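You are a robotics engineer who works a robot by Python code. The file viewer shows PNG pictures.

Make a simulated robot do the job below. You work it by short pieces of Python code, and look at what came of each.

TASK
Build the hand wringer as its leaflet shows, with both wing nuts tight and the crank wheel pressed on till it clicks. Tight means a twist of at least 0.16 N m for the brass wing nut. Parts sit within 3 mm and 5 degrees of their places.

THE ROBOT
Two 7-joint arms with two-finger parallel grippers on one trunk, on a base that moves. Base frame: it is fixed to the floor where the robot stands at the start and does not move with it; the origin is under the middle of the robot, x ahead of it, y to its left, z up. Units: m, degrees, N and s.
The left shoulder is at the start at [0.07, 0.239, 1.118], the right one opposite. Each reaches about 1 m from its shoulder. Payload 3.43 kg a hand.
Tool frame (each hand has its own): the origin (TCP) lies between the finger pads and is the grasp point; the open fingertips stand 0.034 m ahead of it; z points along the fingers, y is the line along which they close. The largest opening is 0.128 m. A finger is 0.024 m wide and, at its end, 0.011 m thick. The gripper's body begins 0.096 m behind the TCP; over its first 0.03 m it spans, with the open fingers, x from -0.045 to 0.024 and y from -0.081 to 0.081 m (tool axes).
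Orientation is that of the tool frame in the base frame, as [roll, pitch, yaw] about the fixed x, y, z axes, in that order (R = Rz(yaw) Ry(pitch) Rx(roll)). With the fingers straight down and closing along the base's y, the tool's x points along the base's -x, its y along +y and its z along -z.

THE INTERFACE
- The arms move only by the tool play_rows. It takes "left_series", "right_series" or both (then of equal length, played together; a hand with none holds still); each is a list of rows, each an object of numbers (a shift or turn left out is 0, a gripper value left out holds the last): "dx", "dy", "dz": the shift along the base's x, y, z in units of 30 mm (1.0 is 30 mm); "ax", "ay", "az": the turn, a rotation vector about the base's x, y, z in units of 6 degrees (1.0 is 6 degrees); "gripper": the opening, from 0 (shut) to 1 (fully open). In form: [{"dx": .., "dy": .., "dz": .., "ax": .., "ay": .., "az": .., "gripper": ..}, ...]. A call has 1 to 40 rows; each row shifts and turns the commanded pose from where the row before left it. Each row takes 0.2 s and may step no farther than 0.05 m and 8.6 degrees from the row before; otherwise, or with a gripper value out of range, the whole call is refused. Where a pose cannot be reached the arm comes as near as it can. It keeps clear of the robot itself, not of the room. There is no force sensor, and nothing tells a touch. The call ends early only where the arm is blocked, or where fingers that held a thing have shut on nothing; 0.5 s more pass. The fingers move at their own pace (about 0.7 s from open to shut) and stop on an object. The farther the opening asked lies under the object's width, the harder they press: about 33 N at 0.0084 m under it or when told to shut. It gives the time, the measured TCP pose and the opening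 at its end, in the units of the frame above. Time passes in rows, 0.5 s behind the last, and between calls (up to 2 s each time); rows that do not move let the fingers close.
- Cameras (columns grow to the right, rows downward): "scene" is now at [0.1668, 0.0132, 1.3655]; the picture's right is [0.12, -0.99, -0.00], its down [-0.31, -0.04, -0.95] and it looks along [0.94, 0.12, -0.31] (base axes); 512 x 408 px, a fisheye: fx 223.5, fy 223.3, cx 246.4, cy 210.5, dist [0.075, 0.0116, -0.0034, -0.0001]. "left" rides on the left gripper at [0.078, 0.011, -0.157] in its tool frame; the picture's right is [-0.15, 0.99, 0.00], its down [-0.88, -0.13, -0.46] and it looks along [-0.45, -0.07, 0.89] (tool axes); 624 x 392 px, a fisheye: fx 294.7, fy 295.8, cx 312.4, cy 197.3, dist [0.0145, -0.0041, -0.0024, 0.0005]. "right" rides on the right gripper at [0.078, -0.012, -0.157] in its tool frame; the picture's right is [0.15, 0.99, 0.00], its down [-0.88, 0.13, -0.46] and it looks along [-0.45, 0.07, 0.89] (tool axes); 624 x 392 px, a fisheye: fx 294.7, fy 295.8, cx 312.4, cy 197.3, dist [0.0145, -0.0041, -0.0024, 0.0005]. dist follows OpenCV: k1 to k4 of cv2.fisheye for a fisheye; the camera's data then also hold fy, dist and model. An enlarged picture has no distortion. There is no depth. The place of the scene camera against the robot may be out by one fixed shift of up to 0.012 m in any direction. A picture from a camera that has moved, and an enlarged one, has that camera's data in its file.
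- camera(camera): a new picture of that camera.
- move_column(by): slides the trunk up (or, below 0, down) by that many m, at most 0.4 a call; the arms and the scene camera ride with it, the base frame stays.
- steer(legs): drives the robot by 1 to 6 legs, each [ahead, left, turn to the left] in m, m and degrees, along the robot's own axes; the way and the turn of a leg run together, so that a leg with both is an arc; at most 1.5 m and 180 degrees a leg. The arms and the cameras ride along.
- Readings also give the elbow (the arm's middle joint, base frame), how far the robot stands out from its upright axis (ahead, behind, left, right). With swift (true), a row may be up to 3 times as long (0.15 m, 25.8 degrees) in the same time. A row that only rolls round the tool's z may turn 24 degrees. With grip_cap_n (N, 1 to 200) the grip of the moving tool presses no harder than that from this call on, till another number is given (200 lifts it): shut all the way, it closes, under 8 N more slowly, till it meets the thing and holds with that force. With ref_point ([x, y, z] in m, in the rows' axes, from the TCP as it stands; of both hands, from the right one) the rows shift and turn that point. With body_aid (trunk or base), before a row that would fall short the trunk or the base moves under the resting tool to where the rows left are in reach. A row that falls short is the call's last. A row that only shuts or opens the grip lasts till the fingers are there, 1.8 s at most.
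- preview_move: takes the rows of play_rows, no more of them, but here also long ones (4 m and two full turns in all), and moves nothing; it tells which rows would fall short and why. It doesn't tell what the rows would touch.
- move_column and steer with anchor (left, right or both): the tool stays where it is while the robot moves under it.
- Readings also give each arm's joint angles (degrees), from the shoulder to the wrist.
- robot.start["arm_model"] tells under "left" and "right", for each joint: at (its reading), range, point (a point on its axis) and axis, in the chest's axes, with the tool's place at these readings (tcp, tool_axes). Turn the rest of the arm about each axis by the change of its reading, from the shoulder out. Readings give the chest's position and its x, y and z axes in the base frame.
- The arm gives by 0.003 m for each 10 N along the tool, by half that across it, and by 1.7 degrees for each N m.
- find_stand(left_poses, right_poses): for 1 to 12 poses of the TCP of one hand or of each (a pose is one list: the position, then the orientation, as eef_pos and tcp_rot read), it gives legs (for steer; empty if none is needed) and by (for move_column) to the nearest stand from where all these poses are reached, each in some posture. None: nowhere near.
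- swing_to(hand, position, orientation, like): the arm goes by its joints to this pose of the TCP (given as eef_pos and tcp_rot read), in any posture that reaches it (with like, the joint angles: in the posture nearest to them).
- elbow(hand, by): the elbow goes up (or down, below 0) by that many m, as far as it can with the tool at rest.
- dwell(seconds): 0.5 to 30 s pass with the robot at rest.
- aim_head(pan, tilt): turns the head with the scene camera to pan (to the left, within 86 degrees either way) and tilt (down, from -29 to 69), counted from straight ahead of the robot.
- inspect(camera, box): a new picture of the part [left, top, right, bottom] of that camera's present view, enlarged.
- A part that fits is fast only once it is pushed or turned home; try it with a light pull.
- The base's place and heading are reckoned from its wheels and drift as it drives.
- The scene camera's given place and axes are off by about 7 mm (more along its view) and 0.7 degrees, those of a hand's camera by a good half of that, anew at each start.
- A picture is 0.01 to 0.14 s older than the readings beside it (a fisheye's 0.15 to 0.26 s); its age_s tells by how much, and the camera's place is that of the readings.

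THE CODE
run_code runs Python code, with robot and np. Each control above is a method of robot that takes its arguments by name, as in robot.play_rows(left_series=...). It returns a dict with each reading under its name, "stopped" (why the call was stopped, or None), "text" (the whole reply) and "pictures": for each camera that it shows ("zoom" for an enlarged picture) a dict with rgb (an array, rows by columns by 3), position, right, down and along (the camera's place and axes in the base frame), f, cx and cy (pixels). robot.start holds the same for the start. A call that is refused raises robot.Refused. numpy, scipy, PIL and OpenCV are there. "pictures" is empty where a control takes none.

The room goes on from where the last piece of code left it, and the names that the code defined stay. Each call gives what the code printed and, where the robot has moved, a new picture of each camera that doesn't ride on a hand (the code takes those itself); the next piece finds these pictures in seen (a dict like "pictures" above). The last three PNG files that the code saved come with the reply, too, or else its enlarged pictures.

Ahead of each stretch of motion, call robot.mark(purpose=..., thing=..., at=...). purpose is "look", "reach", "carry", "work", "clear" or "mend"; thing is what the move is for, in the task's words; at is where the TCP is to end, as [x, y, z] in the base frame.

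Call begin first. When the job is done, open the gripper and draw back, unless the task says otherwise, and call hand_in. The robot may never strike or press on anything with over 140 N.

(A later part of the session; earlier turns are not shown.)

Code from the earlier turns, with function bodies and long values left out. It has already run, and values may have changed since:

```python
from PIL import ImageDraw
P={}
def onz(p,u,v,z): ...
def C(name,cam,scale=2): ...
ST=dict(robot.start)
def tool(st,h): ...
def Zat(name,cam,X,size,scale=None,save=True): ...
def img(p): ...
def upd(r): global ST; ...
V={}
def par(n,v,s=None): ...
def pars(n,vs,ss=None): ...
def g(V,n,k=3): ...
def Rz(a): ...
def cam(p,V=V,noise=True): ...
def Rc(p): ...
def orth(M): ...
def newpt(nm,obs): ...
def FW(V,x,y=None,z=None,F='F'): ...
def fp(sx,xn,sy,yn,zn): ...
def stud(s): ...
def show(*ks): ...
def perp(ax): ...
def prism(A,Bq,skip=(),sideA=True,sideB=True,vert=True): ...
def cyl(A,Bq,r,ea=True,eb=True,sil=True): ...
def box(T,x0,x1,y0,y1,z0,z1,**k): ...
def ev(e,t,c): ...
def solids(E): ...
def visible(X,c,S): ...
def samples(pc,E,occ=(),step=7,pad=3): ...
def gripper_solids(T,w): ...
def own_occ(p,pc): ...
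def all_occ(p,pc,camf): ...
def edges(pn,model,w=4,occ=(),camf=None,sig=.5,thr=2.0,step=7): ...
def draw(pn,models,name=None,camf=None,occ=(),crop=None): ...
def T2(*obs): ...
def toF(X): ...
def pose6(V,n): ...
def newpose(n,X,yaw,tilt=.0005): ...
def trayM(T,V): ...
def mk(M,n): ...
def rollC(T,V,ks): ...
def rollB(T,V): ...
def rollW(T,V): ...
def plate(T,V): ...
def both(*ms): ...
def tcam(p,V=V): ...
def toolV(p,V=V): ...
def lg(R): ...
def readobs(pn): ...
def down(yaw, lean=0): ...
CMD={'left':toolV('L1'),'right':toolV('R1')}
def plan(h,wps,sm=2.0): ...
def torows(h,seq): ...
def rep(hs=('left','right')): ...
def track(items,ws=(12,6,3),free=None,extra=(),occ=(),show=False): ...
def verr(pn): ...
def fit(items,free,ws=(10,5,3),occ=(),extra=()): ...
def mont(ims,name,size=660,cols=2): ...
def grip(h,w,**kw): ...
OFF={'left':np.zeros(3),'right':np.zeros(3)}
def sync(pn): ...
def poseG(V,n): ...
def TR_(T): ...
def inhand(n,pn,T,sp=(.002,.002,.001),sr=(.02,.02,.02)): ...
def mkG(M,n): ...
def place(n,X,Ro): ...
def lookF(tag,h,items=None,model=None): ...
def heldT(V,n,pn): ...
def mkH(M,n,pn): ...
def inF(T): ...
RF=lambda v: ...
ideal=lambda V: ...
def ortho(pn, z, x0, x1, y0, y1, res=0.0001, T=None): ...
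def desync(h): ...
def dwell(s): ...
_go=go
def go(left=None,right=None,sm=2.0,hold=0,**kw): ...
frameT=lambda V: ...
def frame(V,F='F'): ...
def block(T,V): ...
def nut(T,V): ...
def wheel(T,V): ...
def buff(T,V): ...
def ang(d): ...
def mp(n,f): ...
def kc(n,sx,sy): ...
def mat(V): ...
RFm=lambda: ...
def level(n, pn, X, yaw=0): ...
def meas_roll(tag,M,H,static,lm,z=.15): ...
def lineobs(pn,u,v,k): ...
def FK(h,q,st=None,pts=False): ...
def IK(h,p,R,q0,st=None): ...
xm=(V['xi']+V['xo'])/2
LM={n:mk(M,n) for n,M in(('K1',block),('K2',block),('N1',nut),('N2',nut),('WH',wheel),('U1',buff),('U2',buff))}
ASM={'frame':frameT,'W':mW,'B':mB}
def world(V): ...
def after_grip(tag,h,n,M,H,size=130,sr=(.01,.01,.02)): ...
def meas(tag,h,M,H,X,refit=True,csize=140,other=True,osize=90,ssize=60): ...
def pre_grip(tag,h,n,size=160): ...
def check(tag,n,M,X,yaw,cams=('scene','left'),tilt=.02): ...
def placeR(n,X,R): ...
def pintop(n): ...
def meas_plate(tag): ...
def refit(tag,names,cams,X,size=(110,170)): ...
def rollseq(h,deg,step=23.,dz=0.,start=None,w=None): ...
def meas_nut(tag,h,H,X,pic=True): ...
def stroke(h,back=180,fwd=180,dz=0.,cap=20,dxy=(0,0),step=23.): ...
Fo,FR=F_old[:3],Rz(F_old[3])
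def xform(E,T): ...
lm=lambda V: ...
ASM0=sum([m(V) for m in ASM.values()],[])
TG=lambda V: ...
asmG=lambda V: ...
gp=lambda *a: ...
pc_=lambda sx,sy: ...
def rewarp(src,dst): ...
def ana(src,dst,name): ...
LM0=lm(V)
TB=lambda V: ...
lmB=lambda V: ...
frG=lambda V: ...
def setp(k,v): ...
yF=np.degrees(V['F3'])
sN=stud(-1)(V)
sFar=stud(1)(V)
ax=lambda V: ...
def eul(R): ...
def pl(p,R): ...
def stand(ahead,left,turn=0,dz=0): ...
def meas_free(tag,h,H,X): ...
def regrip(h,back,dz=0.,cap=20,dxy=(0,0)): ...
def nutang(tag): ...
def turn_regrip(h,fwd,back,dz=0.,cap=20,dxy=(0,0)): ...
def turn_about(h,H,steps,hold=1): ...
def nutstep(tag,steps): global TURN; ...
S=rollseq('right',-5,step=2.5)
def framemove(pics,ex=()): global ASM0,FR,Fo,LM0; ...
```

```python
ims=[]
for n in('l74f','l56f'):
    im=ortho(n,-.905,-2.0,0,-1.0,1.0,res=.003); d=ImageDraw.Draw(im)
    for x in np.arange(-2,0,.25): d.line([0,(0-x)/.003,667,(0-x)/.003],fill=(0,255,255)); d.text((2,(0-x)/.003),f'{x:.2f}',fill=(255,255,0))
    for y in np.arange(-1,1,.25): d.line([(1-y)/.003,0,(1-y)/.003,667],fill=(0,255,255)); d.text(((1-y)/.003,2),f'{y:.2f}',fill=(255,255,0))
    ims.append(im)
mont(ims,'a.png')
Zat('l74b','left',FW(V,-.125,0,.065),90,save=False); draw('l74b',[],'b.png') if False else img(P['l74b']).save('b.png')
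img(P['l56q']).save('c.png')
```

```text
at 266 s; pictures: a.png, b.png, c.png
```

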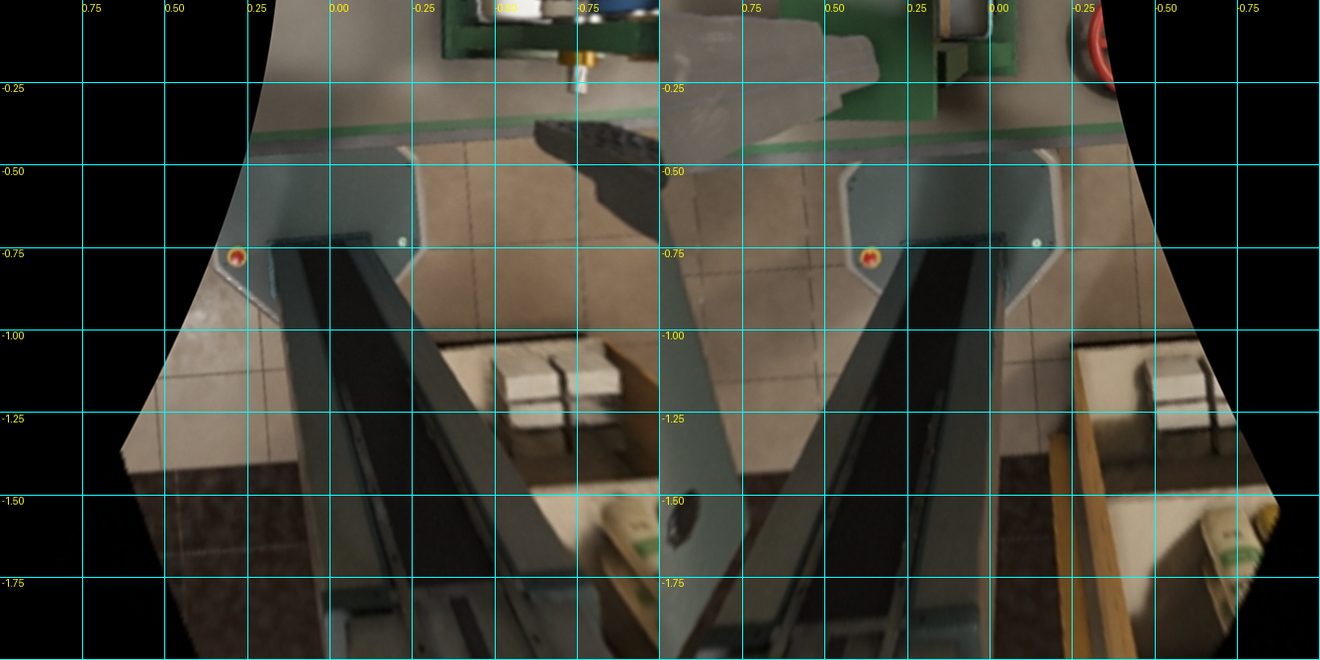

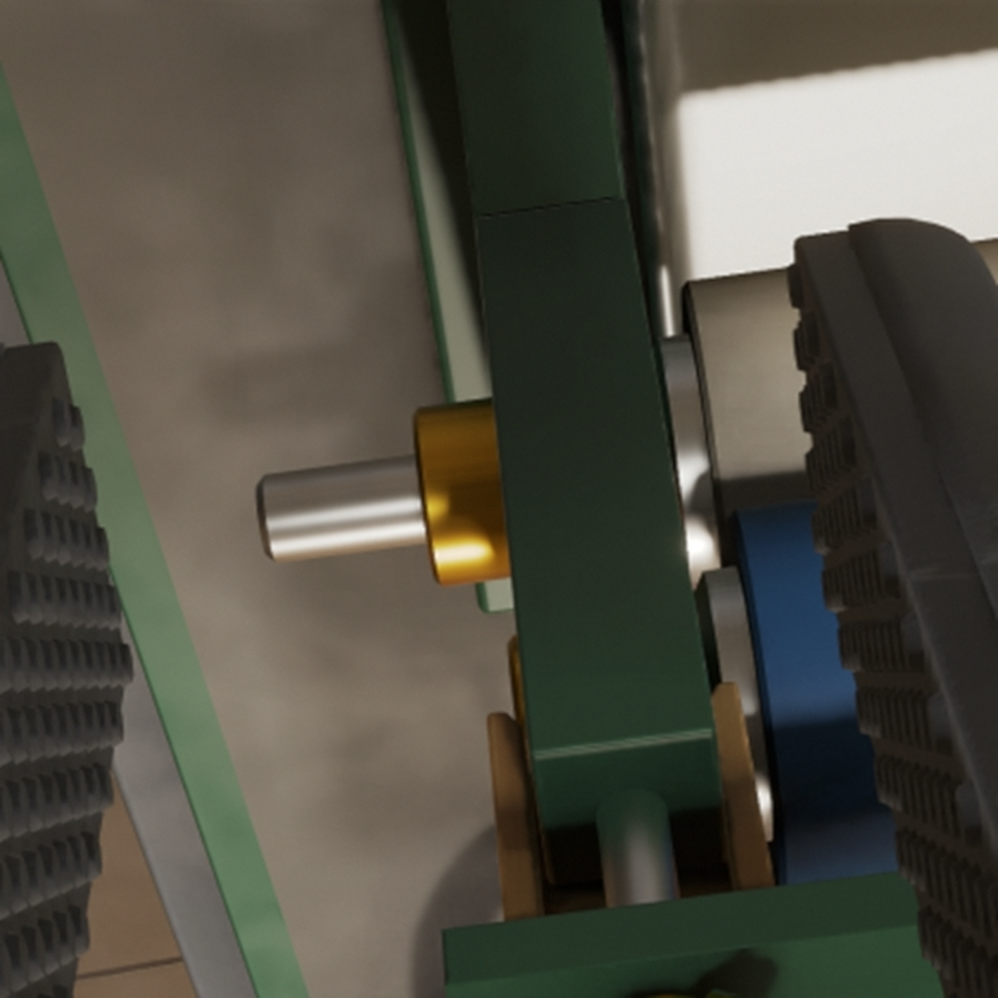

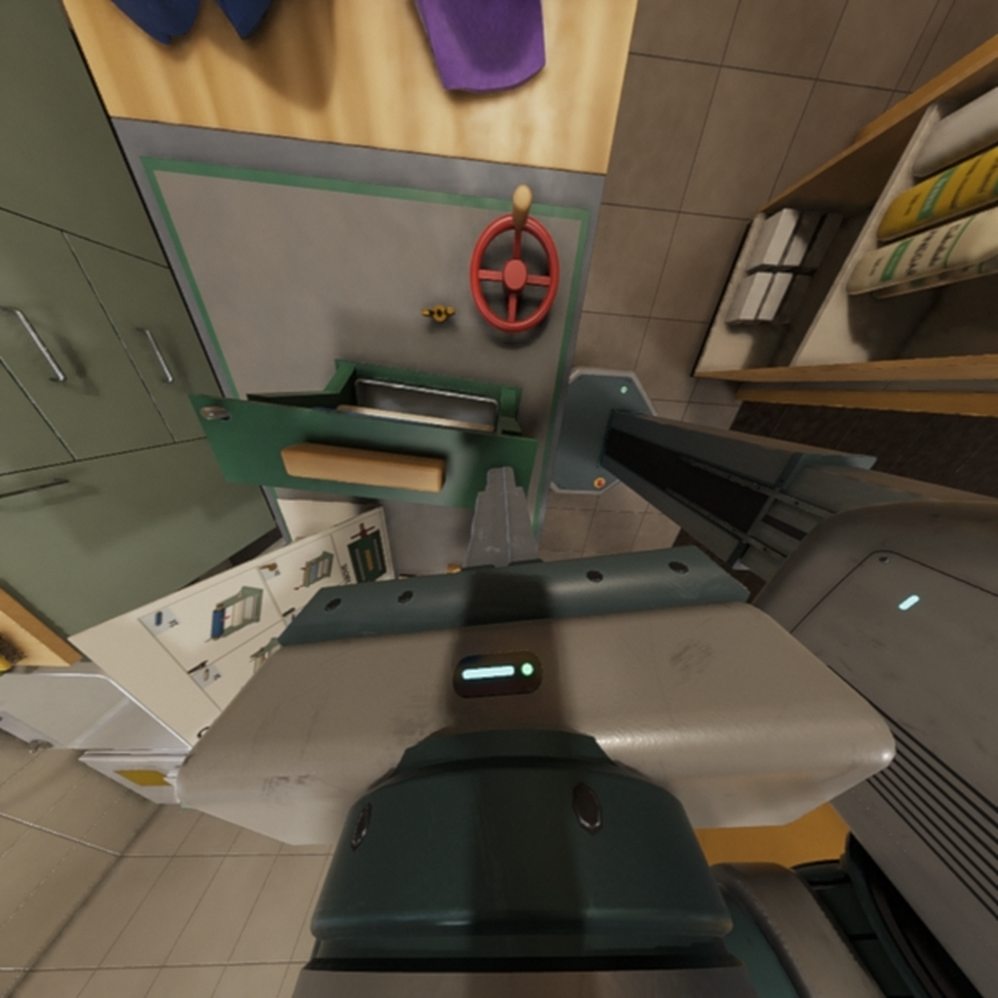

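```python
Zat('s74h','scene',g(V,'WH')+[0,0,.005],46,save=False); draw('s74h',[LM['WH']],'a.png')
T=pose6(V,'WH')
mont([ortho(n,-.0075,-.065,.075,-.07,.07,res=.0002,T=T) for n in('r57w','r56t','s74h','l56q')],'b.png')
```

```text
at 266 s; pictures: a.png, b.png
```

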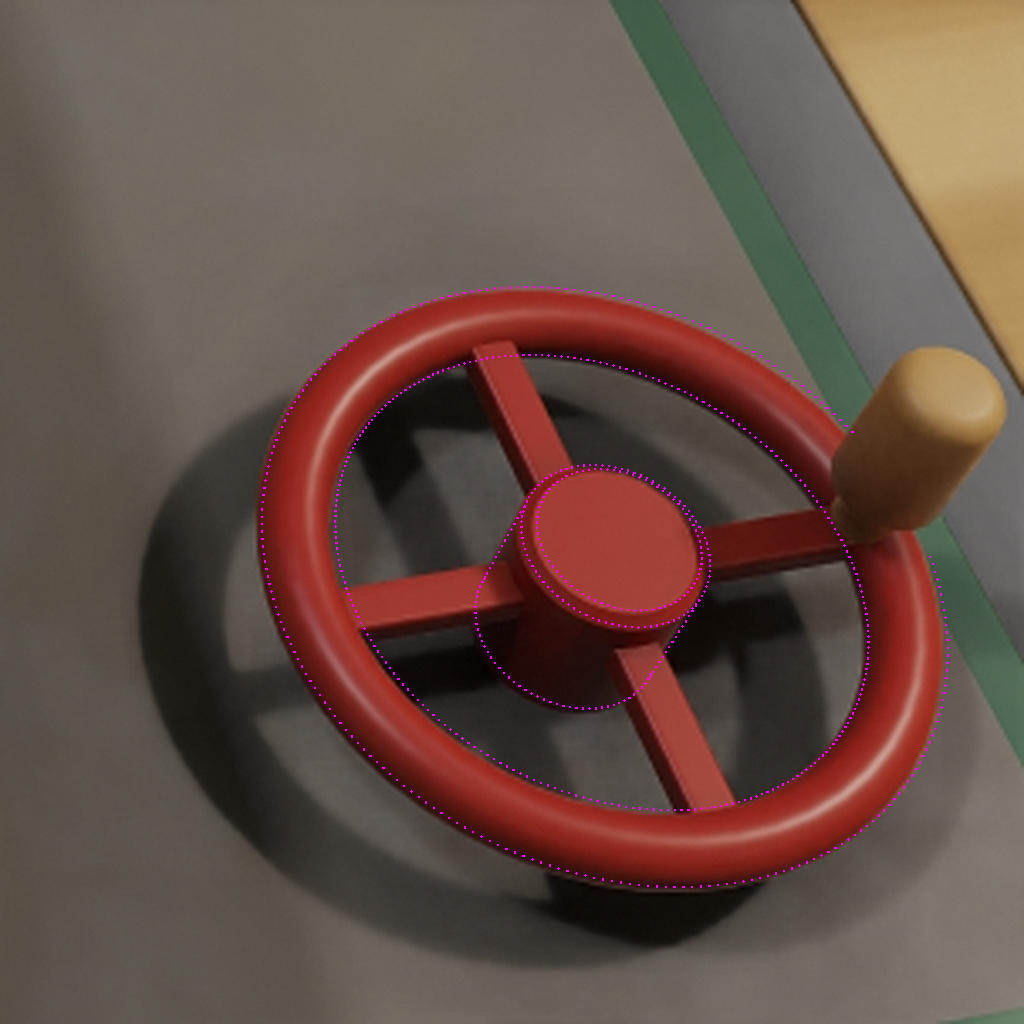

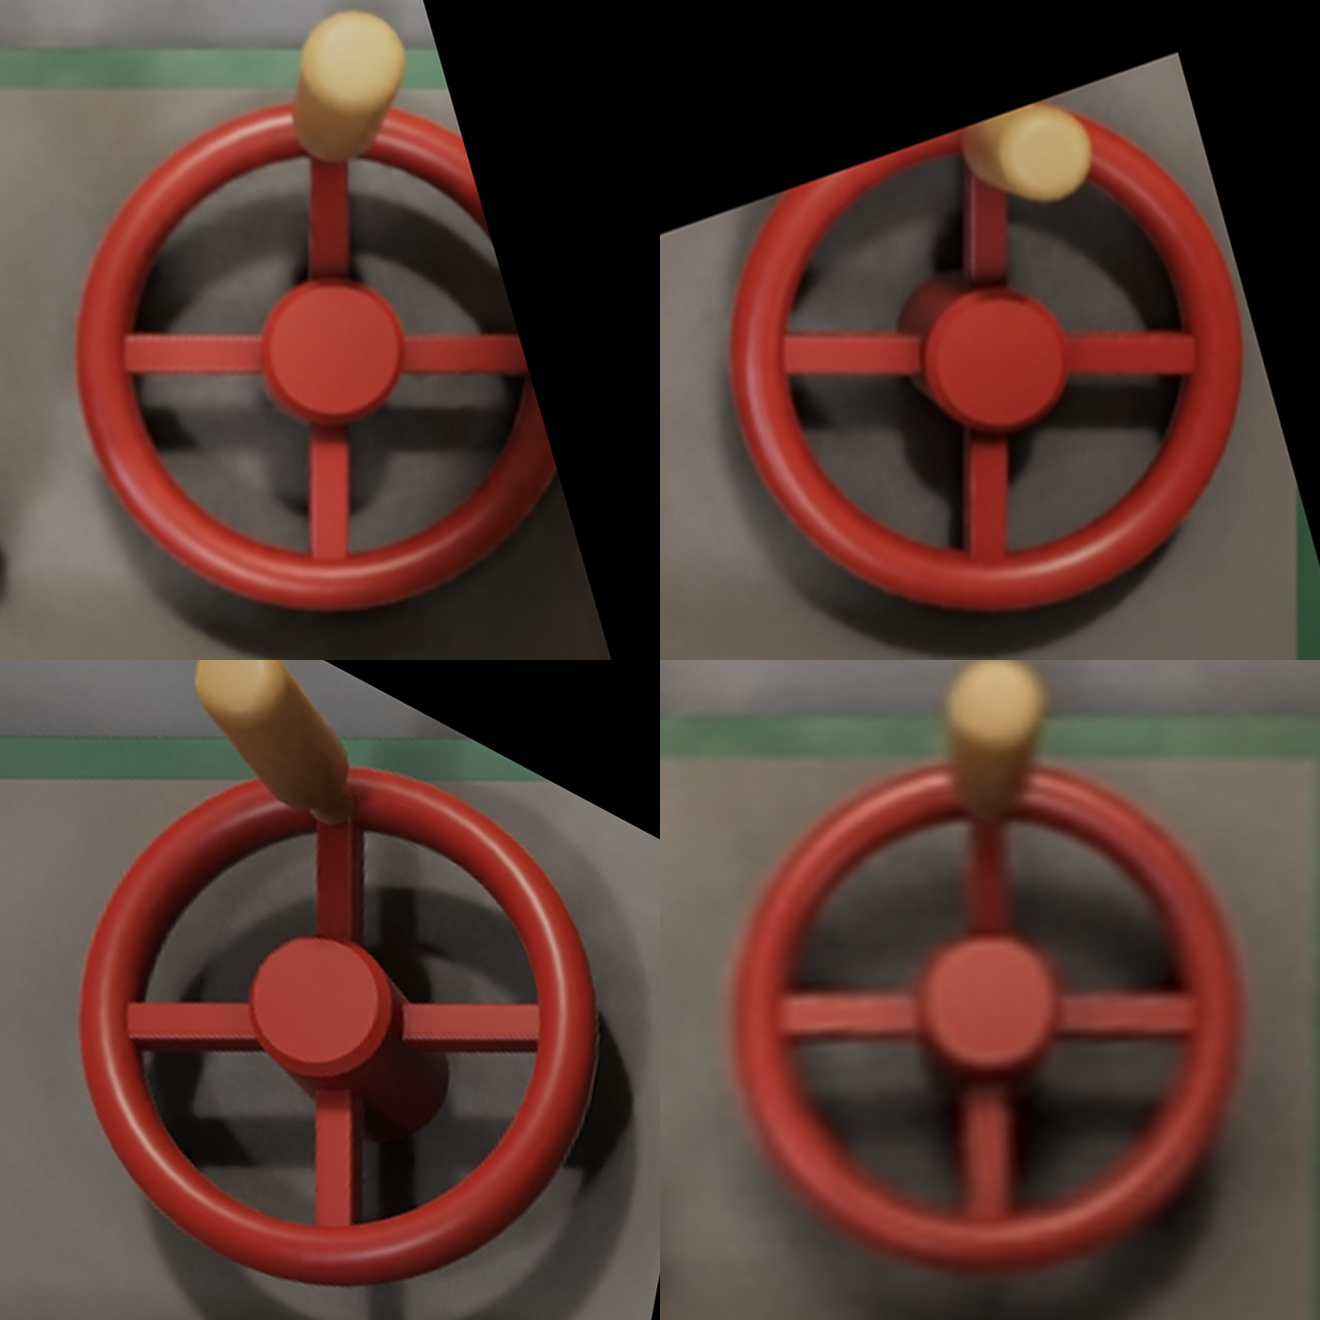

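```python
def tonow(sd):
    x,y,hd=ST['robot x, y, heading']; B=Rz(np.radians(hd)); b=np.array([x,y,0]); b2=b+B@[sd[0],sd[1],sd[3] if len(sd)>3 else 0]; Q=Rz(-np.radians(sd[2]))
    return lambda p,R:dict(p=Q@(np.array(p)-b2)+b,R=Q@R)
pW=g(V,'WH'); yW=np.degrees(V['WH3']); RP=down(yW)
Rtop=RFm()@np.array([[0,0,1.],[0,-1,0],[1,0,0]]).T; Rleft=RFm()@np.array([[0,1.,0],[0,0,1],[1,0,0]]).T
print(np.linalg.det(Rtop),np.linalg.det(Rleft))
for sd in[(-.2,.05,0),(-.26,.06,0),(-.22,.08,-20),(-.26,.06,0,-.1)]:
    for nm,Re in(('top',Rtop),('left',Rleft)):
        t=tonow(sd); print('==',sd,nm)
        go(right=[dict(p=CMD['right'][0]+[0,0,.04]),t(pW+[0,0,.027],RP),t(pW+[0,0,.08],RP),t(FW(V,-.25,-.05,.09),Re),t(FW(V,-.235,0,.062),Re),t(FW(V,-.175,0,.062),Re)],dry=True,sm=1)
```

```text
1.0000000000000002 1.0000000000000002
== (-0.2, 0.05, 0) top
32 rows: right hand would fall short: row 27, 28, 29, 30, 31 (row 27: the arm would meet the robot's body; short by 0.007 m and 4.0 degrees; another posture of the arm reaches the last pose; with body_aid the robot looks for a place from which the rows are in reach)
== (-0.2, 0.05, 0) left
28 rows: right hand would fall short: row 20, 21, 22, 23, 24, 25 (row 20: joint 5 at its end (1 is at the shoulder); short by 0.017 m and 7.0 degrees; another posture of the arm reaches the last pose; with body_aid the robot looks for a place from which the rows are in reach)
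== (-0.26, 0.06, 0) top
32 rows: right hand would fall short: row 27, 28, 29, 30, 31, 32 (row 27: the arm would meet the robot's body; short by 0.004 m and 2.0 degrees; another posture of the arm reaches the last pose; with body_aid the robot looks for a place from which the rows are in reach)
== (-0.26, 0.06, 0) left
28 rows: right hand would fall short: row 20, 21, 22, 23, 24, 25 (row 20: joint 5 at its end (1 is at the shoulder); short by 0.01 m and 4.0 degrees; another posture of the arm reaches the last pose; with body_aid the robot looks for a place from which the rows are in reach)
== (-0.22, 0.08, -20) top
35 rows: right hand would fall short: row 31, 32, 33, 34, 35 (row 31: the arm would meet the robot's body; short by 0.013 m and 8.0 degrees; another posture of the arm reaches the last pose; with body_aid the robot looks for a place from which the rows are in reach)
== (-0.22, 0.08, -20) left
31 rows: right hand would fall short: row 23, 24, 25, 26, 27, 28, 29 (row 23: joint 5 at its end (1 is at the shoulder); short by 0.008 m and 3.0 degrees; another posture of the arm reaches the last pose; with body_aid the robot looks for a place from which the rows are in reach)
== (-0.26, 0.06, 0, -0.1) top
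32 rows: right hand would fall short: row 26, 27, 28, 29, 30, 31, 32 (row 26: joint 4, 5 at its end (1 is at the shoulder); short by 0.014 m and 8.0 degrees; another posture of the arm reaches the last pose; with body_aid the robot looks for a place from which the rows are in reach)
== (-0.26, 0.06, 0, -0.1) left
28 rows: right hand would fall short: row 21, 22, 23, 24, 25 (row 21: joint 4, 5 at its end (1 is at the shoulder); short by 0.007 m and 3.0 degrees; another posture of the arm reaches the last pose; with body_aid the robot looks for a place from which the rows are in reach)
at 266 s; pictures: scene
```

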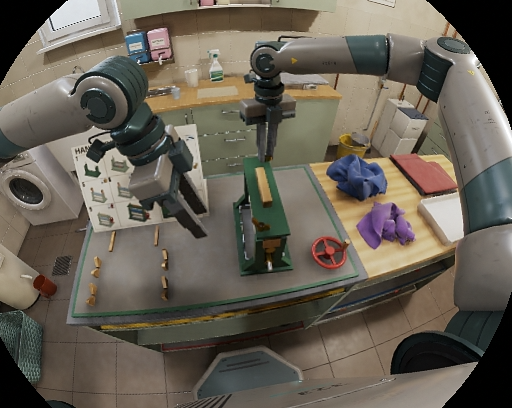

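```python
for sd in[(-.24,.08,0),(-.2,.1,0)]:
    st=stand(*sd); q=np.array(ST['right_joint angles']); p0,R0=CMD['right']
    for t in np.linspace(0,1,8): q,e=IK('right',(1-t)*(p0+Rz(np.radians(18.1))@[sd[0],sd[1],0])+t*(pW+[0,0,.08]),Rz(np.radians(79*t))@R0,q,st)
    qP=q; print(sd,'pick',qP.round(0),e)
    for nm,Re in(('top',Rtop),('left',Rleft)):
        for s5,s7 in((-40,-60),(-40,-140),(-40,40)):
            q0=qP.copy(); q0[:4]=[40,40,-70,125]; q0[4:]=[s5,-50,s7]; qE,e=IK('right',FW(V,-.235,0,.062),Re,q0,st); print(' ',nm,qE.round(0),round(e,2))
        q0=np.array([-10,20,-20,120,-60,-20,-100.]); qE,e=IK('right',FW(V,-.235,0,.062),Re,q0,st); print('  low',nm,qE.round(0),round(e,2),toF(FK('right',qE,st,pts=True))[[1,3,5]].round(2).tolist())
```

```text
(-0.24, 0.08, 0) pick [  99.   50. -115.   86.  -83.   73.  -53.] 0.003286780538537473
  top [ 24.  41. -77. 127. -56. -83. -91.] 0.01
  top [ 11.  37. -59. 127. -59. -72. -99.] 0.01
  top [ 43.  42. -99. 127. -52. -97. -81.] 0.02
  low top [ -11.   16.  -26.  127.  -55.  -42. -121.] 0.01 [[-0.7, -0.09, 0.4], [-0.73, -0.19, -0.02], [-0.47, -0.0, 0.07]]
  left [  41.   41.  -98.  126.  -53.  -97. -172.] 0.02
  left [  41.   41.  -98.  126.  -53.  -97. -172.] 0.02
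  left [-18. -12.  -3. 126. -15. -18.  92.] 0.02
  low left [  41.   41.  -98.  126.  -53.  -97. -172.] 0.06 [[-0.7, -0.09, 0.4], [-0.45, -0.33, 0.13], [-0.47, 0.0, 0.06]]
(-0.2, 0.1, 0) pick [ 101.   55. -117.   94.  -85.   73.  -51.] 0.0031421637911201424
  top [ 20.  45. -77. 131. -61. -85. -90.] 0.01
  top [  8.  42. -62. 131. -62. -74. -96.] 0.01
  top [ 35.  46. -96. 131. -58. -96. -84.] 0.02
  low top [ -17.   18.  -24.  131.  -58.  -40. -119.] 0.01 [[-0.66, -0.06, 0.4], [-0.74, -0.19, -0.01], [-0.47, -0.0, 0.07]]
  left [  38.   45. -100.  130.  -58.  -99. -172.] 0.03
  left [  38.   45. -100.  130.  -58.  -99. -172.] 0.03
  left [-24. -10.  -2. 130. -12. -17.  92.] 0.02
  low left [  38.   45. -100.  130.  -58.  -99. -172.] 0.08 [[-0.66, -0.06, 0.4], [-0.44, -0.33, 0.14], [-0.47, 0.0, 0.06]]
at 266 s; pictures: none, as the robot has not moved
```

```python
sd=(-.24,.08,0); st=stand(*sd)
qP,_=IK('right',pW+[0,0,.09],RP,np.array([99,50,-115,86,-83,73,-53.]),st); qE,_=IK('right',FW(V,-.245,-.01,.07),Rtop,np.array([24,41,-77,127,-56,-83,-91.]),st)
path=[]
for t in np.linspace(0,1,9):
    p,R=FK('right',qP+(qE-qP)*t,st); path.append((p,R)); print(round(t,2),toF(p).round(3),(R[:,2]@RFm()).round(2),(R[:,0]@RFm()).round(2))
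print('total turn',sum(np.degrees(np.linalg.norm(lg(b[1]@a[1].T))) for a,b in zip(path,path[1:])))
t=tonow(sd); pre=[dict(p=CMD['right'][0]+[0,0,.04]),t(pW+[0,0,.027],RP)]
go(right=pre+[t(*a) for a in path]+[t(FW(V,-.235,0,.062),Rtop),t(FW(V,-.175,0,.062),Rtop)],dry=True,sm=1)
for k in(3,4,5):
    go(right=pre+[t(*path[0]),t(FW(V,-.19,-.12,.11),path[k][1]),t(FW(V,-.245,-.01,.07),Rtop),t(FW(V,-.235,0,.062),Rtop),t(FW(V,-.175,0,.062),Rtop)],dry=True,sm=1)
for ln in(60,75,85):
  for dy in (0,):
    go(left=[t(FW(V,-.115,.10,.10),down(yF-90,ln)),t(FW(V,-.115,.058,.088),down(yF-90,ln))],dry=True,sm=1)
    print(IK('left',FW(V,-.115,.058,.088),down(yF-90,ln),np.array([52,15,-67,85,105,-42,-56.]),st))
```

```text
0.0 [-0.102 -0.192  0.109] [ 0. -0. -1.] [-0.06  1.   -0.  ]
0.12 [-0.111 -0.076  0.052] [ 0.08  0.32 -0.94] [-0.22  0.93  0.3 ]
0.25 [-0.135  0.029  0.031] [ 0.13  0.62 -0.77] [-0.31  0.77  0.56]
0.38 [-0.162  0.109  0.04 ] [ 0.22  0.83 -0.52] [-0.34  0.56  0.75]
0.5 [-0.18   0.152  0.067] [ 0.36  0.9  -0.24] [-0.33  0.36  0.87]
0.62 [-0.19   0.156  0.094] [ 0.55  0.83 -0.  ] [-0.29  0.2   0.93]
0.75 [-0.195  0.124  0.107] [0.76 0.63 0.13] [-0.24  0.09  0.97]
0.88 [-0.21   0.065  0.099] [0.93 0.34 0.12] [-0.14  0.03  0.99]
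1.0 [-0.245 -0.01   0.07 ] [ 1. -0.  0.] [-0. -0.  1.]
total turn 160.46635170774624
37 rows: every row is in reach
35 rows: every row is in reach
35 rows: every row is in reach
35 rows: every row is in reach
11 rows: every row is in reach
(array([ 60.7015,  13.1095, -67.5395,  71.1253, 106.8746, -53.1075, -59.2694]), np.float64(0.005686360129504182))
11 rows: every row is in reach
(array([ 52.0115,  11.1863, -56.9299,  66.4967, 116.344 , -54.6126, -75.0784]), np.float64(0.01220147923356214))
11 rows: every row is in reach
(array([ 47.1859,   8.1531, -49.6478,  61.4737, 122.3263, -58.5111, -85.3304]), np.float64(0.017119707858653282))
at 266 s; pictures: scene
```

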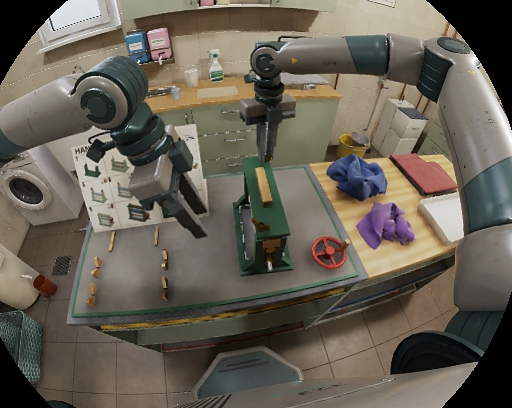

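```python
newpose('AN1',FW(V,xm,-.025,.1989),yF+37.6); ASM['AN1']=mk(nut,'AN1')
p,R=CMD['right']
robot.mark(purpose='clear',thing='far wing nut',at=[float(x) for x in FW(V,.125,-.14,.27)])
grip('right',.04,grip_cap_n=200)
go(right=[dict(p=p+[0,0,.04],v=.02),dict(p=FW(V,.125,-.14,.27),R=down(yF-125),w=.046,v=.025)])
check('75','AN1',nut,g(V,'AN1'),yF+37.6,cams=('scene',),tilt=.0005) if ASM.pop('AN1') else None
robot.mark(purpose='reach',thing='crank wheel',at=[float(x) for x in pW+[0,0,.026]])
r=upd(robot.steer(legs=[[-.24,.08,0]],anchor='left')); print(r['text'])
for h in('left','right'): CMD[h]=tool(ST,h); OFF[h]=np.zeros(3)
ST['cmd']=dict(CMD); rep()
```

```text
266.3 right F [ 0.1154 -0.023   0.2232] err mm [ 0.1  2.1 -0.8] deg [-0.41  0.   -0.12] w 0.0402 q [111.2, 29.3, -112.8, 92.5, -72.1, 77.9, 48.9]
269.2 right F [ 0.1246 -0.1386  0.2692] err mm [-0.4  1.4 -0.8] deg [-0.06 -0.08 -0.32] w 0.046 q [112.9, 41.7, -108.6, 92.1, -73.4, 86.5, -2.8]
[('s75kw', 565, 0.26)]
[('s75k', 212, 0.7), ('s75kw', 561, 0.38)]
[('s75k', 70, 0.84)]
AN1 (array([118.6 , -25.86, 196.16]), array([-0.  , -0.  , 37.85]))
time_s: 274.7
left_eef_pos: [0.6812, -0.0179, 1.1745]
left_tcp_rot: [179.9, 14.8, 103.3]
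left_gripper_width: 0.0451
left_joint angles: [96.4, 12.5, -83.7, 77.2, 101.4, -85.7, -29.3]
left_elbow: [0.412, 0.2578, 1.3509]
right_eef_pos: [0.7348, -0.2407, 1.1746]
right_tcp_rot: [-180.0, 0.0, 68.0]
right_gripper_width: 0.046
right_joint angles: [112.9, 41.7, -108.6, 92.3, -73.4, 86.4, -2.6]
right_elbow: [0.5599, -0.5298, 1.4242]
trunk travel left (down, up): [-0.781, 0.159]
robot x, y, heading: [0.0368, -0.1759, 18.1]
stands out: [0.732, 0.299, 0.374, 0.586]
chest position: [0.0418, -0.1753, 1.3005]
chest axes: [[0.9506, 0.3103, -0.0045], [-0.3103, 0.9507, 0.001], [0.0045, 0.0005, 1.0]]
head pan, tilt: [-12.0, 49.9]
274.7 left F [-0.1324  0.1468  0.2696] err mm [0. 0. 0.] deg [0. 0. 0.] w 0.0451 q [96.4, 12.5, -83.7, 77.2, 101.4, -85.7, -29.3]
274.7 right F [-0.1323 -0.0823  0.2697] err mm [0. 0. 0.] deg [0. 0. 0.] w 0.046 q [112.9, 41.7, -108.6, 92.3, -73.4, 86.4, -2.6]
at 275 s; pictures: scene, c.png
```

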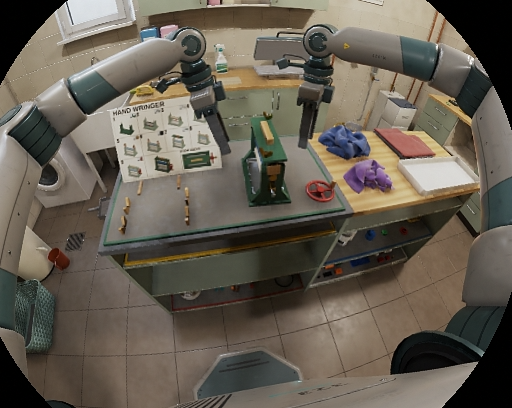

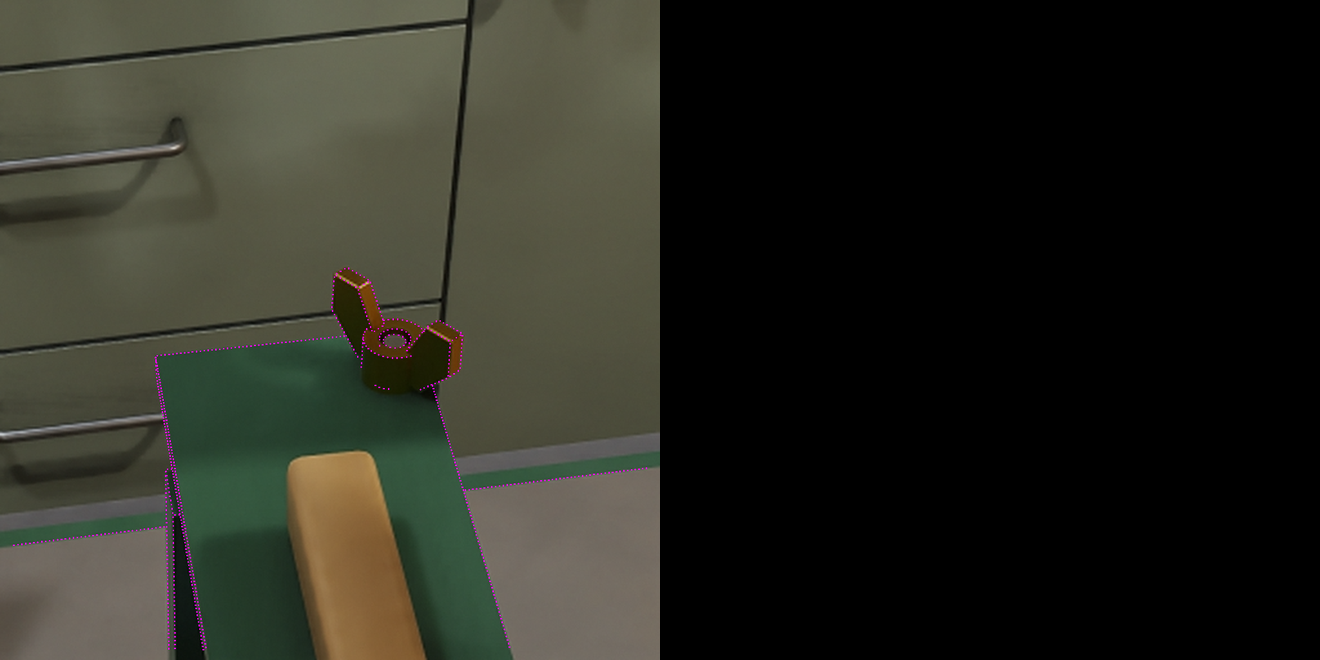

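```python
newpose('AN1',FW(V,xm,-.025,.1989),yF+37.7)
def applyshift():
    global yF,sN,sFar
    V0=dict(V); tg=TG(V0); tb=TB(V0); dG=V0['G3']-V0['F3']
    for ns,t,d in((['AW','AB','AK1','AK2','AP','AU1','AN1','AN2','AT']+(['AC'] if 'AC0' in V else []),tg,dG),(['WH','MT'],tb,V0['BD2'])):
        for n in ns:
            X=t(g(V0,n))
            for i in range(3): setp(f'{n}{i}',X[i])
            setp(n+'3',V0[n+'3']+d)
    for i in(0,1,3): setp(f'F{i}',V0[f'G{i}'])
    yF=np.degrees(V['F3']); sN=stud(-1)(V); sFar=stud(1)(V)
def framemove(pics,ex=(),ws=(8,4,2.5),occ=()):
    global ASM0,LM0,Fo,FR
    Fo=g(V,'F').copy(); FR=RFm(); ASM0=sum([m(V) for m in ASM.values()],[]); LM0=sum([m(V) for m in LM.values()],[])
    pars('G',list(Fo)+[V['F3'],0,0],[.02,.02,.0001,.3,.0001,.0001]); pars('BD',[0,0,0],[.02,.02,.05])
    wm=lambda V:asmG(V)+lmB(V)
    track([(n,wm) for n in pics],ws=ws,free=lambda k:k in('G0','G1','G3','BD0','BD1','BD2'),extra=ex,occ=occ)
    print('frame moved',inF(pose6(V,'G')),'board',((np.r_[g(V,'BD',2),0]@FR)[:2]*1000).round(2),round(V['BD2']*57.3,2)); return wm
Zat('s76w','scene',FW(V,0,-.05,.08),120,save=False); Zat('l76w','left',FW(V,-.03,0,.08),240,save=False); Zat('r76w','right',FW(V,-.06,-.08,.05),330,save=False)
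wm=framemove(['s76w','l76w','r76w'],[readobs('l76w'),readobs('r76w')],ws=(20,12,8,4,2.5))
mont([draw(n,[wm]) for n in('s76w','l76w','r76w')],'a.png')
```

```text
[('s76w', 674, 0.3), ('l76w', 651, 0.55), ('r76w', 373, 0.33)]
frame moved (array([-4.98,  1.95,  0.  ]), array([ 0.  ,  0.  , -0.06])) board [-5.17  1.88] -0.05
at 275 s; pictures: a.png
```

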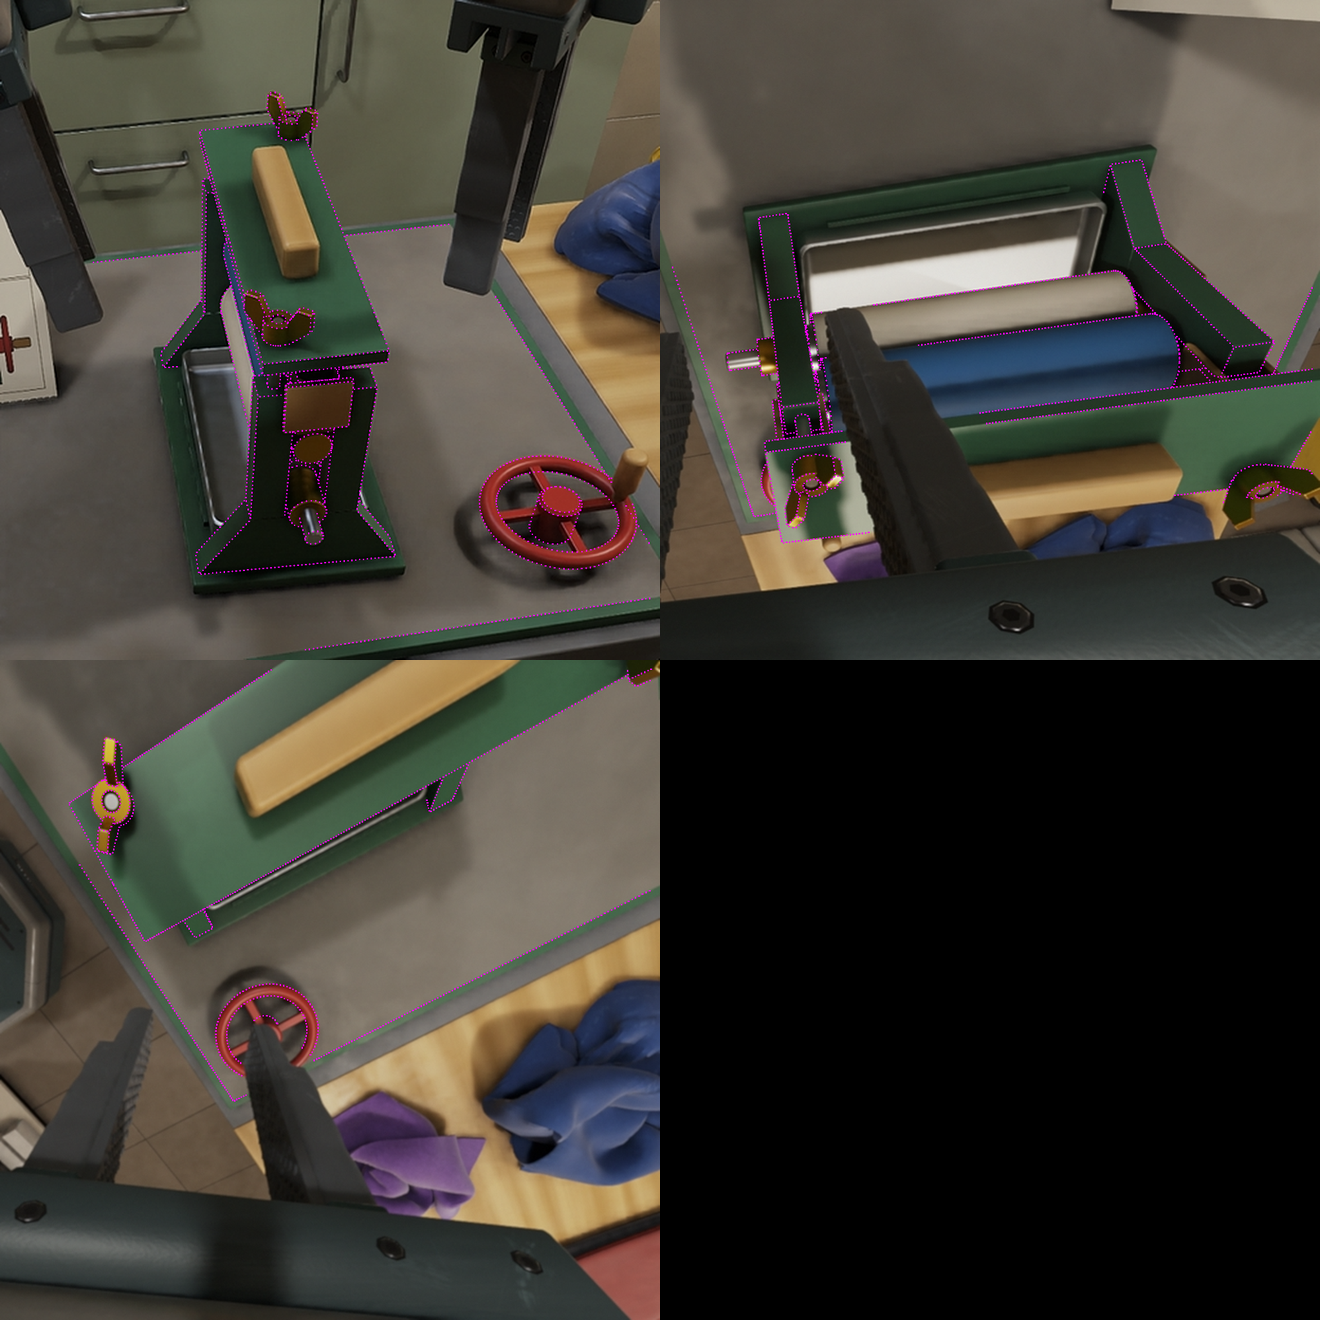

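```python
applyshift(); sync('l76w'); sync('r76w')
par('wsl',.011,.003); par('wsz',-.008,.002); par('wsw',.004,.001)
def wheel(T,V):
    ax=T([0,0,1])-T([0,0,0]); E=[('tor',T([0,0,V['wz']]),ax,V['wR'],V['wr'],s) for s in(-1,1)]+[('circ',T([0,0,0]),ax,V['wh2'])]
    E+=cyl(T([0,0,-.008]),T([0,0,-.002]),V['wh'],False,True)+cyl(T([0,0,-V['wH']]),T([0,0,-.016]),V['wsl'],True,False)
    for k in range(4):
        Q=Rz(k*np.pi/2); E+=[('seg',T(Q@[.019,s*V['wsw'],V['wsz']]),T(Q@[.040,s*V['wsw'],V['wsz']])) for s in(-1,1)]+box(lambda X:T(np.array(X)@Q.T),.012,.045,-.0038,.0038,-.0138,-.0085)[-1:]
    return E+cyl(T([.046,0,-.004]),T([.046,0,.036]),.0105,False,False,False)
LM['WH']=mk(wheel,'WH'); pW=g(V,'WH'); yW=np.degrees(V['WH3']); RP=down(yW)
RL=down(yF-90,65); pL=FW(V,-xm,.0545,.093)
robot.mark(purpose='reach',thing='crank wheel',at=[float(x) for x in pW+[0,0,.026]])
go(right=[dict(p=pW+RF([-.005,.015,.17]),R=down(yW-8),v=.03),dict(p=pW+[0,0,.09],R=RP,v=.03),dict(p=pW+[0,0,.052],w=.044,v=.018)],
   left=[dict(p=pL-RL[:,2]*.045+[0,0,.005],R=RL,w=.04,v=.025,a=7)],hold=2)
bl=pre_grip('77','right','WH',190)
Zat('s77','scene',pW,40,save=False); Zat('s77w','scene',FW(V,0,-.05,.08),120,save=False); Zat('l77w','left',FW(V,-.09,0,.08),260,save=False)
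track([('s77w',world),('l77w',world)],extra=[readobs('l77w')],ws=(8,4,2.5)); verr('l77w')
fit([('r77',LM['WH']),('s77',LM['WH'])],['WH','wsl','wsz','wsw','wR','wr','wz','wh'],ws=(5,3,2.5)); print(inF(pose6(V,'WH')),{k:round(V[k],5) for k in('wsl','wsz','wsw','wR','wr','wz','wh','wh2')})
mont([draw(n,[world]) for n in('r77','s77','l77w','s77w')],'a.png')
```

```text
cum offset [-1.3 -0.4 -1.1]
cum offset [ 1.2 -0.3 -2.3]
278.1 left F [-0.113   0.0949  0.1177] err mm [ 2.  -0.4  0.7] deg [-0.    0.13  0.07] w 0.0389 q [60.7, 18.5, -64.8, 74.6, 112.8, -54.5, -62.2]
278.1 right F [-0.103  -0.1912  0.0698] err mm [-0.9  1.  -1. ] deg [ 0.11 -0.19  0.  ] w 0.0431 q [94.6, 49.4, -111.2, 86.1, -85.8, 72.2, -53.5]
[('r77w', 251, 0.29)]
[('r77', 459, 0.43), ('r77w', 249, 0.42)]
r77 tool F [-0.1031 -0.1922  0.07  ] vis-cmd mm [-0.87  0.06 -0.77] deg [ 0.19 -0.18 -0.  ]
[('s77w', 650, 0.33), ('l77w', 622, 0.77)]
l77w tool F [-0.1136  0.0934  0.118 ] vis-cmd mm [ 1.42 -1.9   1.02] deg [0.06 0.06 0.03]
[('r77', 360, 0.5), ('s77', 206, 0.42)]
(array([-102.18, -192.16,   18.99]), array([  0.01,  -0.01, -86.36])) {'wsl': np.float64(0.01211), 'wsz': np.float64(-0.00851), 'wsw': np.float64(0.00397), 'wR': np.float64(0.04882), 'wr': np.float64(0.00583), 'wz': np.float64(-0.01103), 'wh': np.float64(0.015), 'wh2': np.float64(0.01301)}
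at 278 s; pictures: scene, b.png, a.png
```

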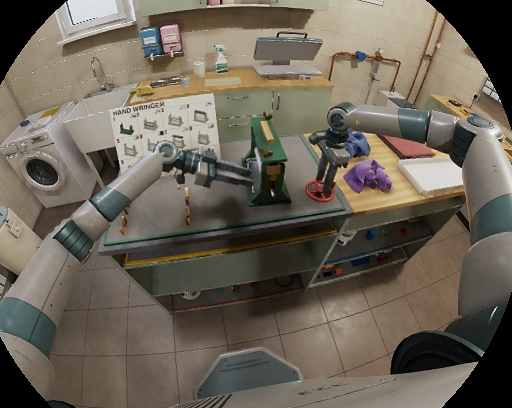

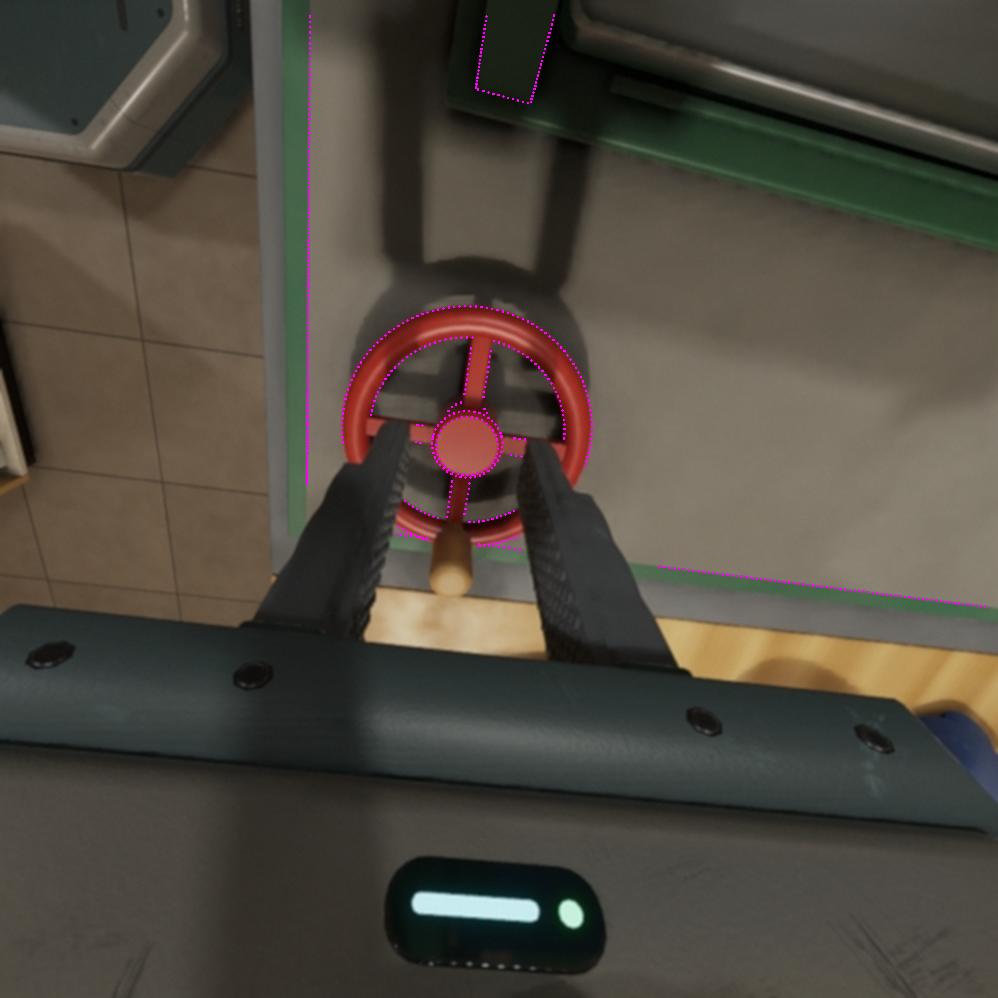

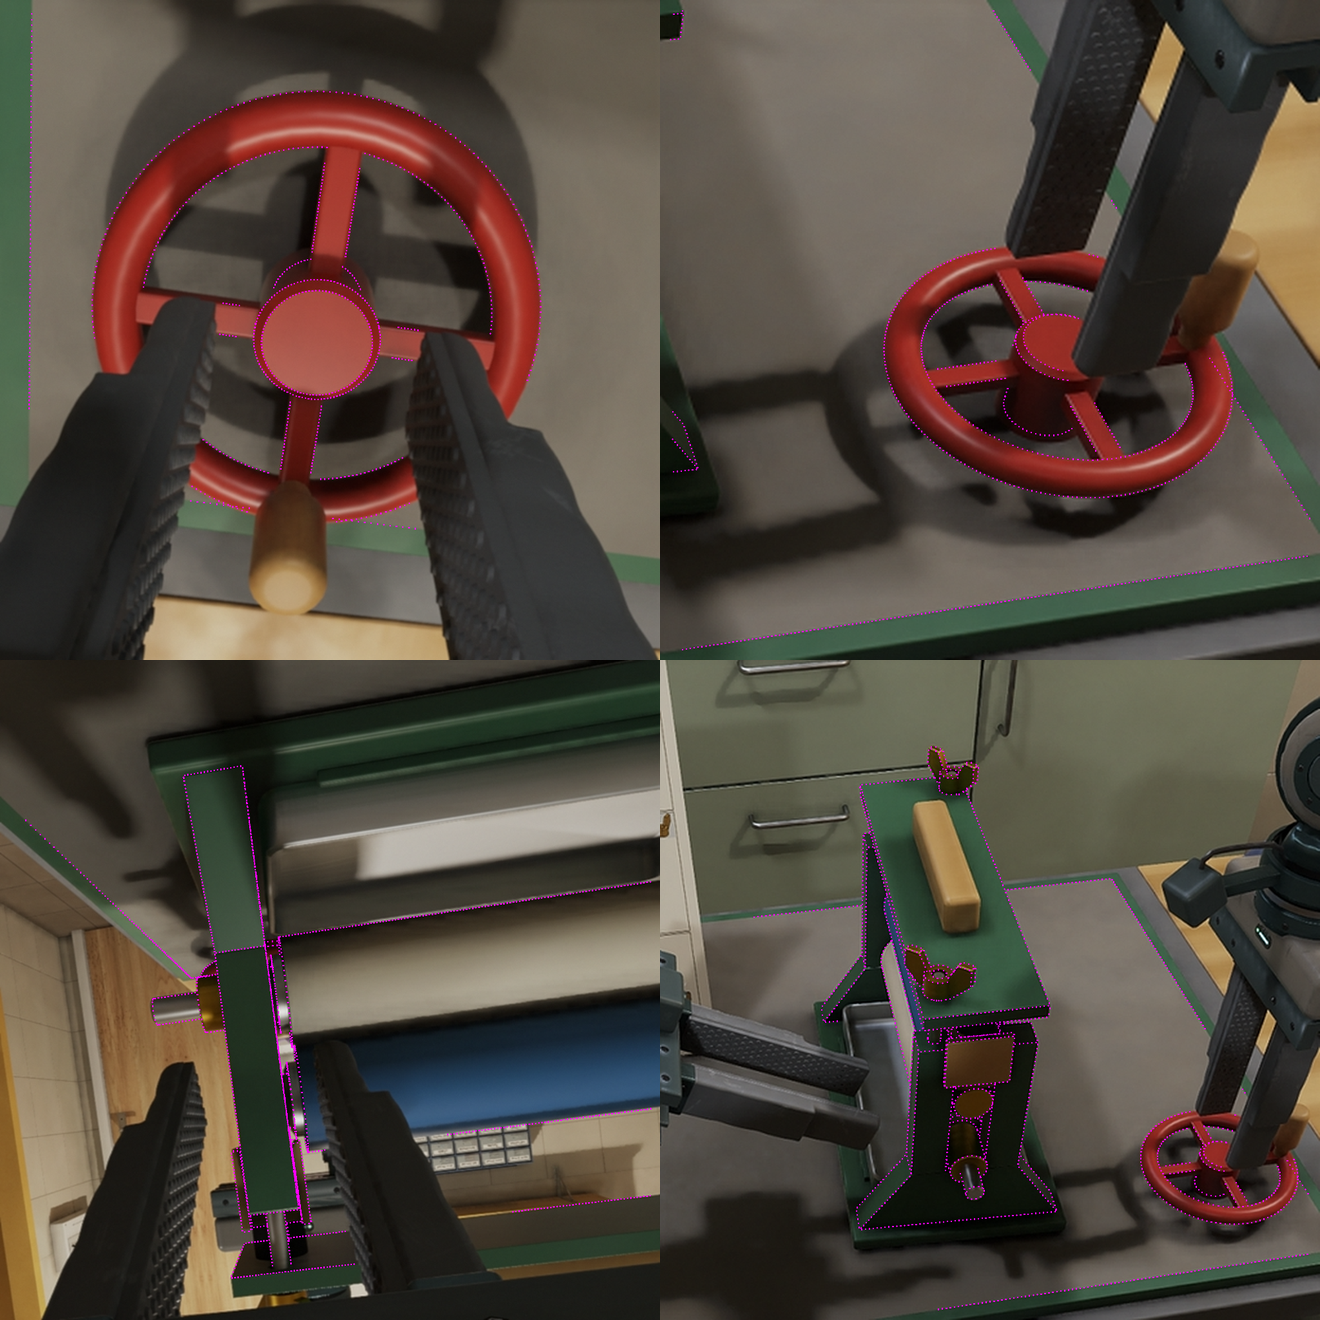

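```python
setp('wsl',.0108)
sync('r77'); sync('l77w'); pW=g(V,'WH')
go(right=[dict(p=pW+RF([-.0002,0,.0253]),R=RP,w=.038,v=.01)],left=[dict(p=pL+RF([.0003,.001,0]),R=RL,w=.029,v=.015)],hold=1)
bl=pre_grip('78','right','WH',190)
Zat('l78w','left',FW(V,-.1,0,.08),220,save=False); track([('l78w',world)],extra=[readobs('l78w')],ws=(8,4,2.5)); verr('l78w')
Zat('s78','scene',pW,40,save=False); Zat('s78w','scene',FW(V,-.1,-.05,.08),110,save=False)
mont([draw(n,[world]) for n in('r78','s78','l78w','s78w')],'a.png')
```

```text
cum offset [ 0.3 -0.2 -3.1]
cum offset [ 0.2 -2.3 -0. ]
279.6 left F [-0.1158  0.0578  0.0941] err mm [-1.1  2.3  1.1] deg [ 0.1  -0.13 -0.09] w 0.028 q [59.0, 14.4, -65.4, 71.6, 110.6, -52.6, -63.3]
279.6 right F [-0.101  -0.1907  0.0454] err mm [1.4 1.5 1.1] deg [-0.31  0.18  0.  ] w 0.0371 q [92.2, 48.3, -111.4, 84.1, -86.7, 70.5, -54.0]
[('r78w', 258, 0.28)]
[('r78', 396, 0.65), ('r78w', 255, 0.5)]
r78 tool F [-0.1002 -0.1926  0.0452] vis-cmd mm [ 2.16 -0.4   0.94] deg [-0.19  0.14 -0.03]
[('l78w', 447, 1.04)]
l78w tool F [-0.1162  0.0576  0.0937] vis-cmd mm [-1.41  2.07  0.74] deg [-0.08 -0.15 -0.21]
at 280 s; pictures: scene, b.png, a.png
```

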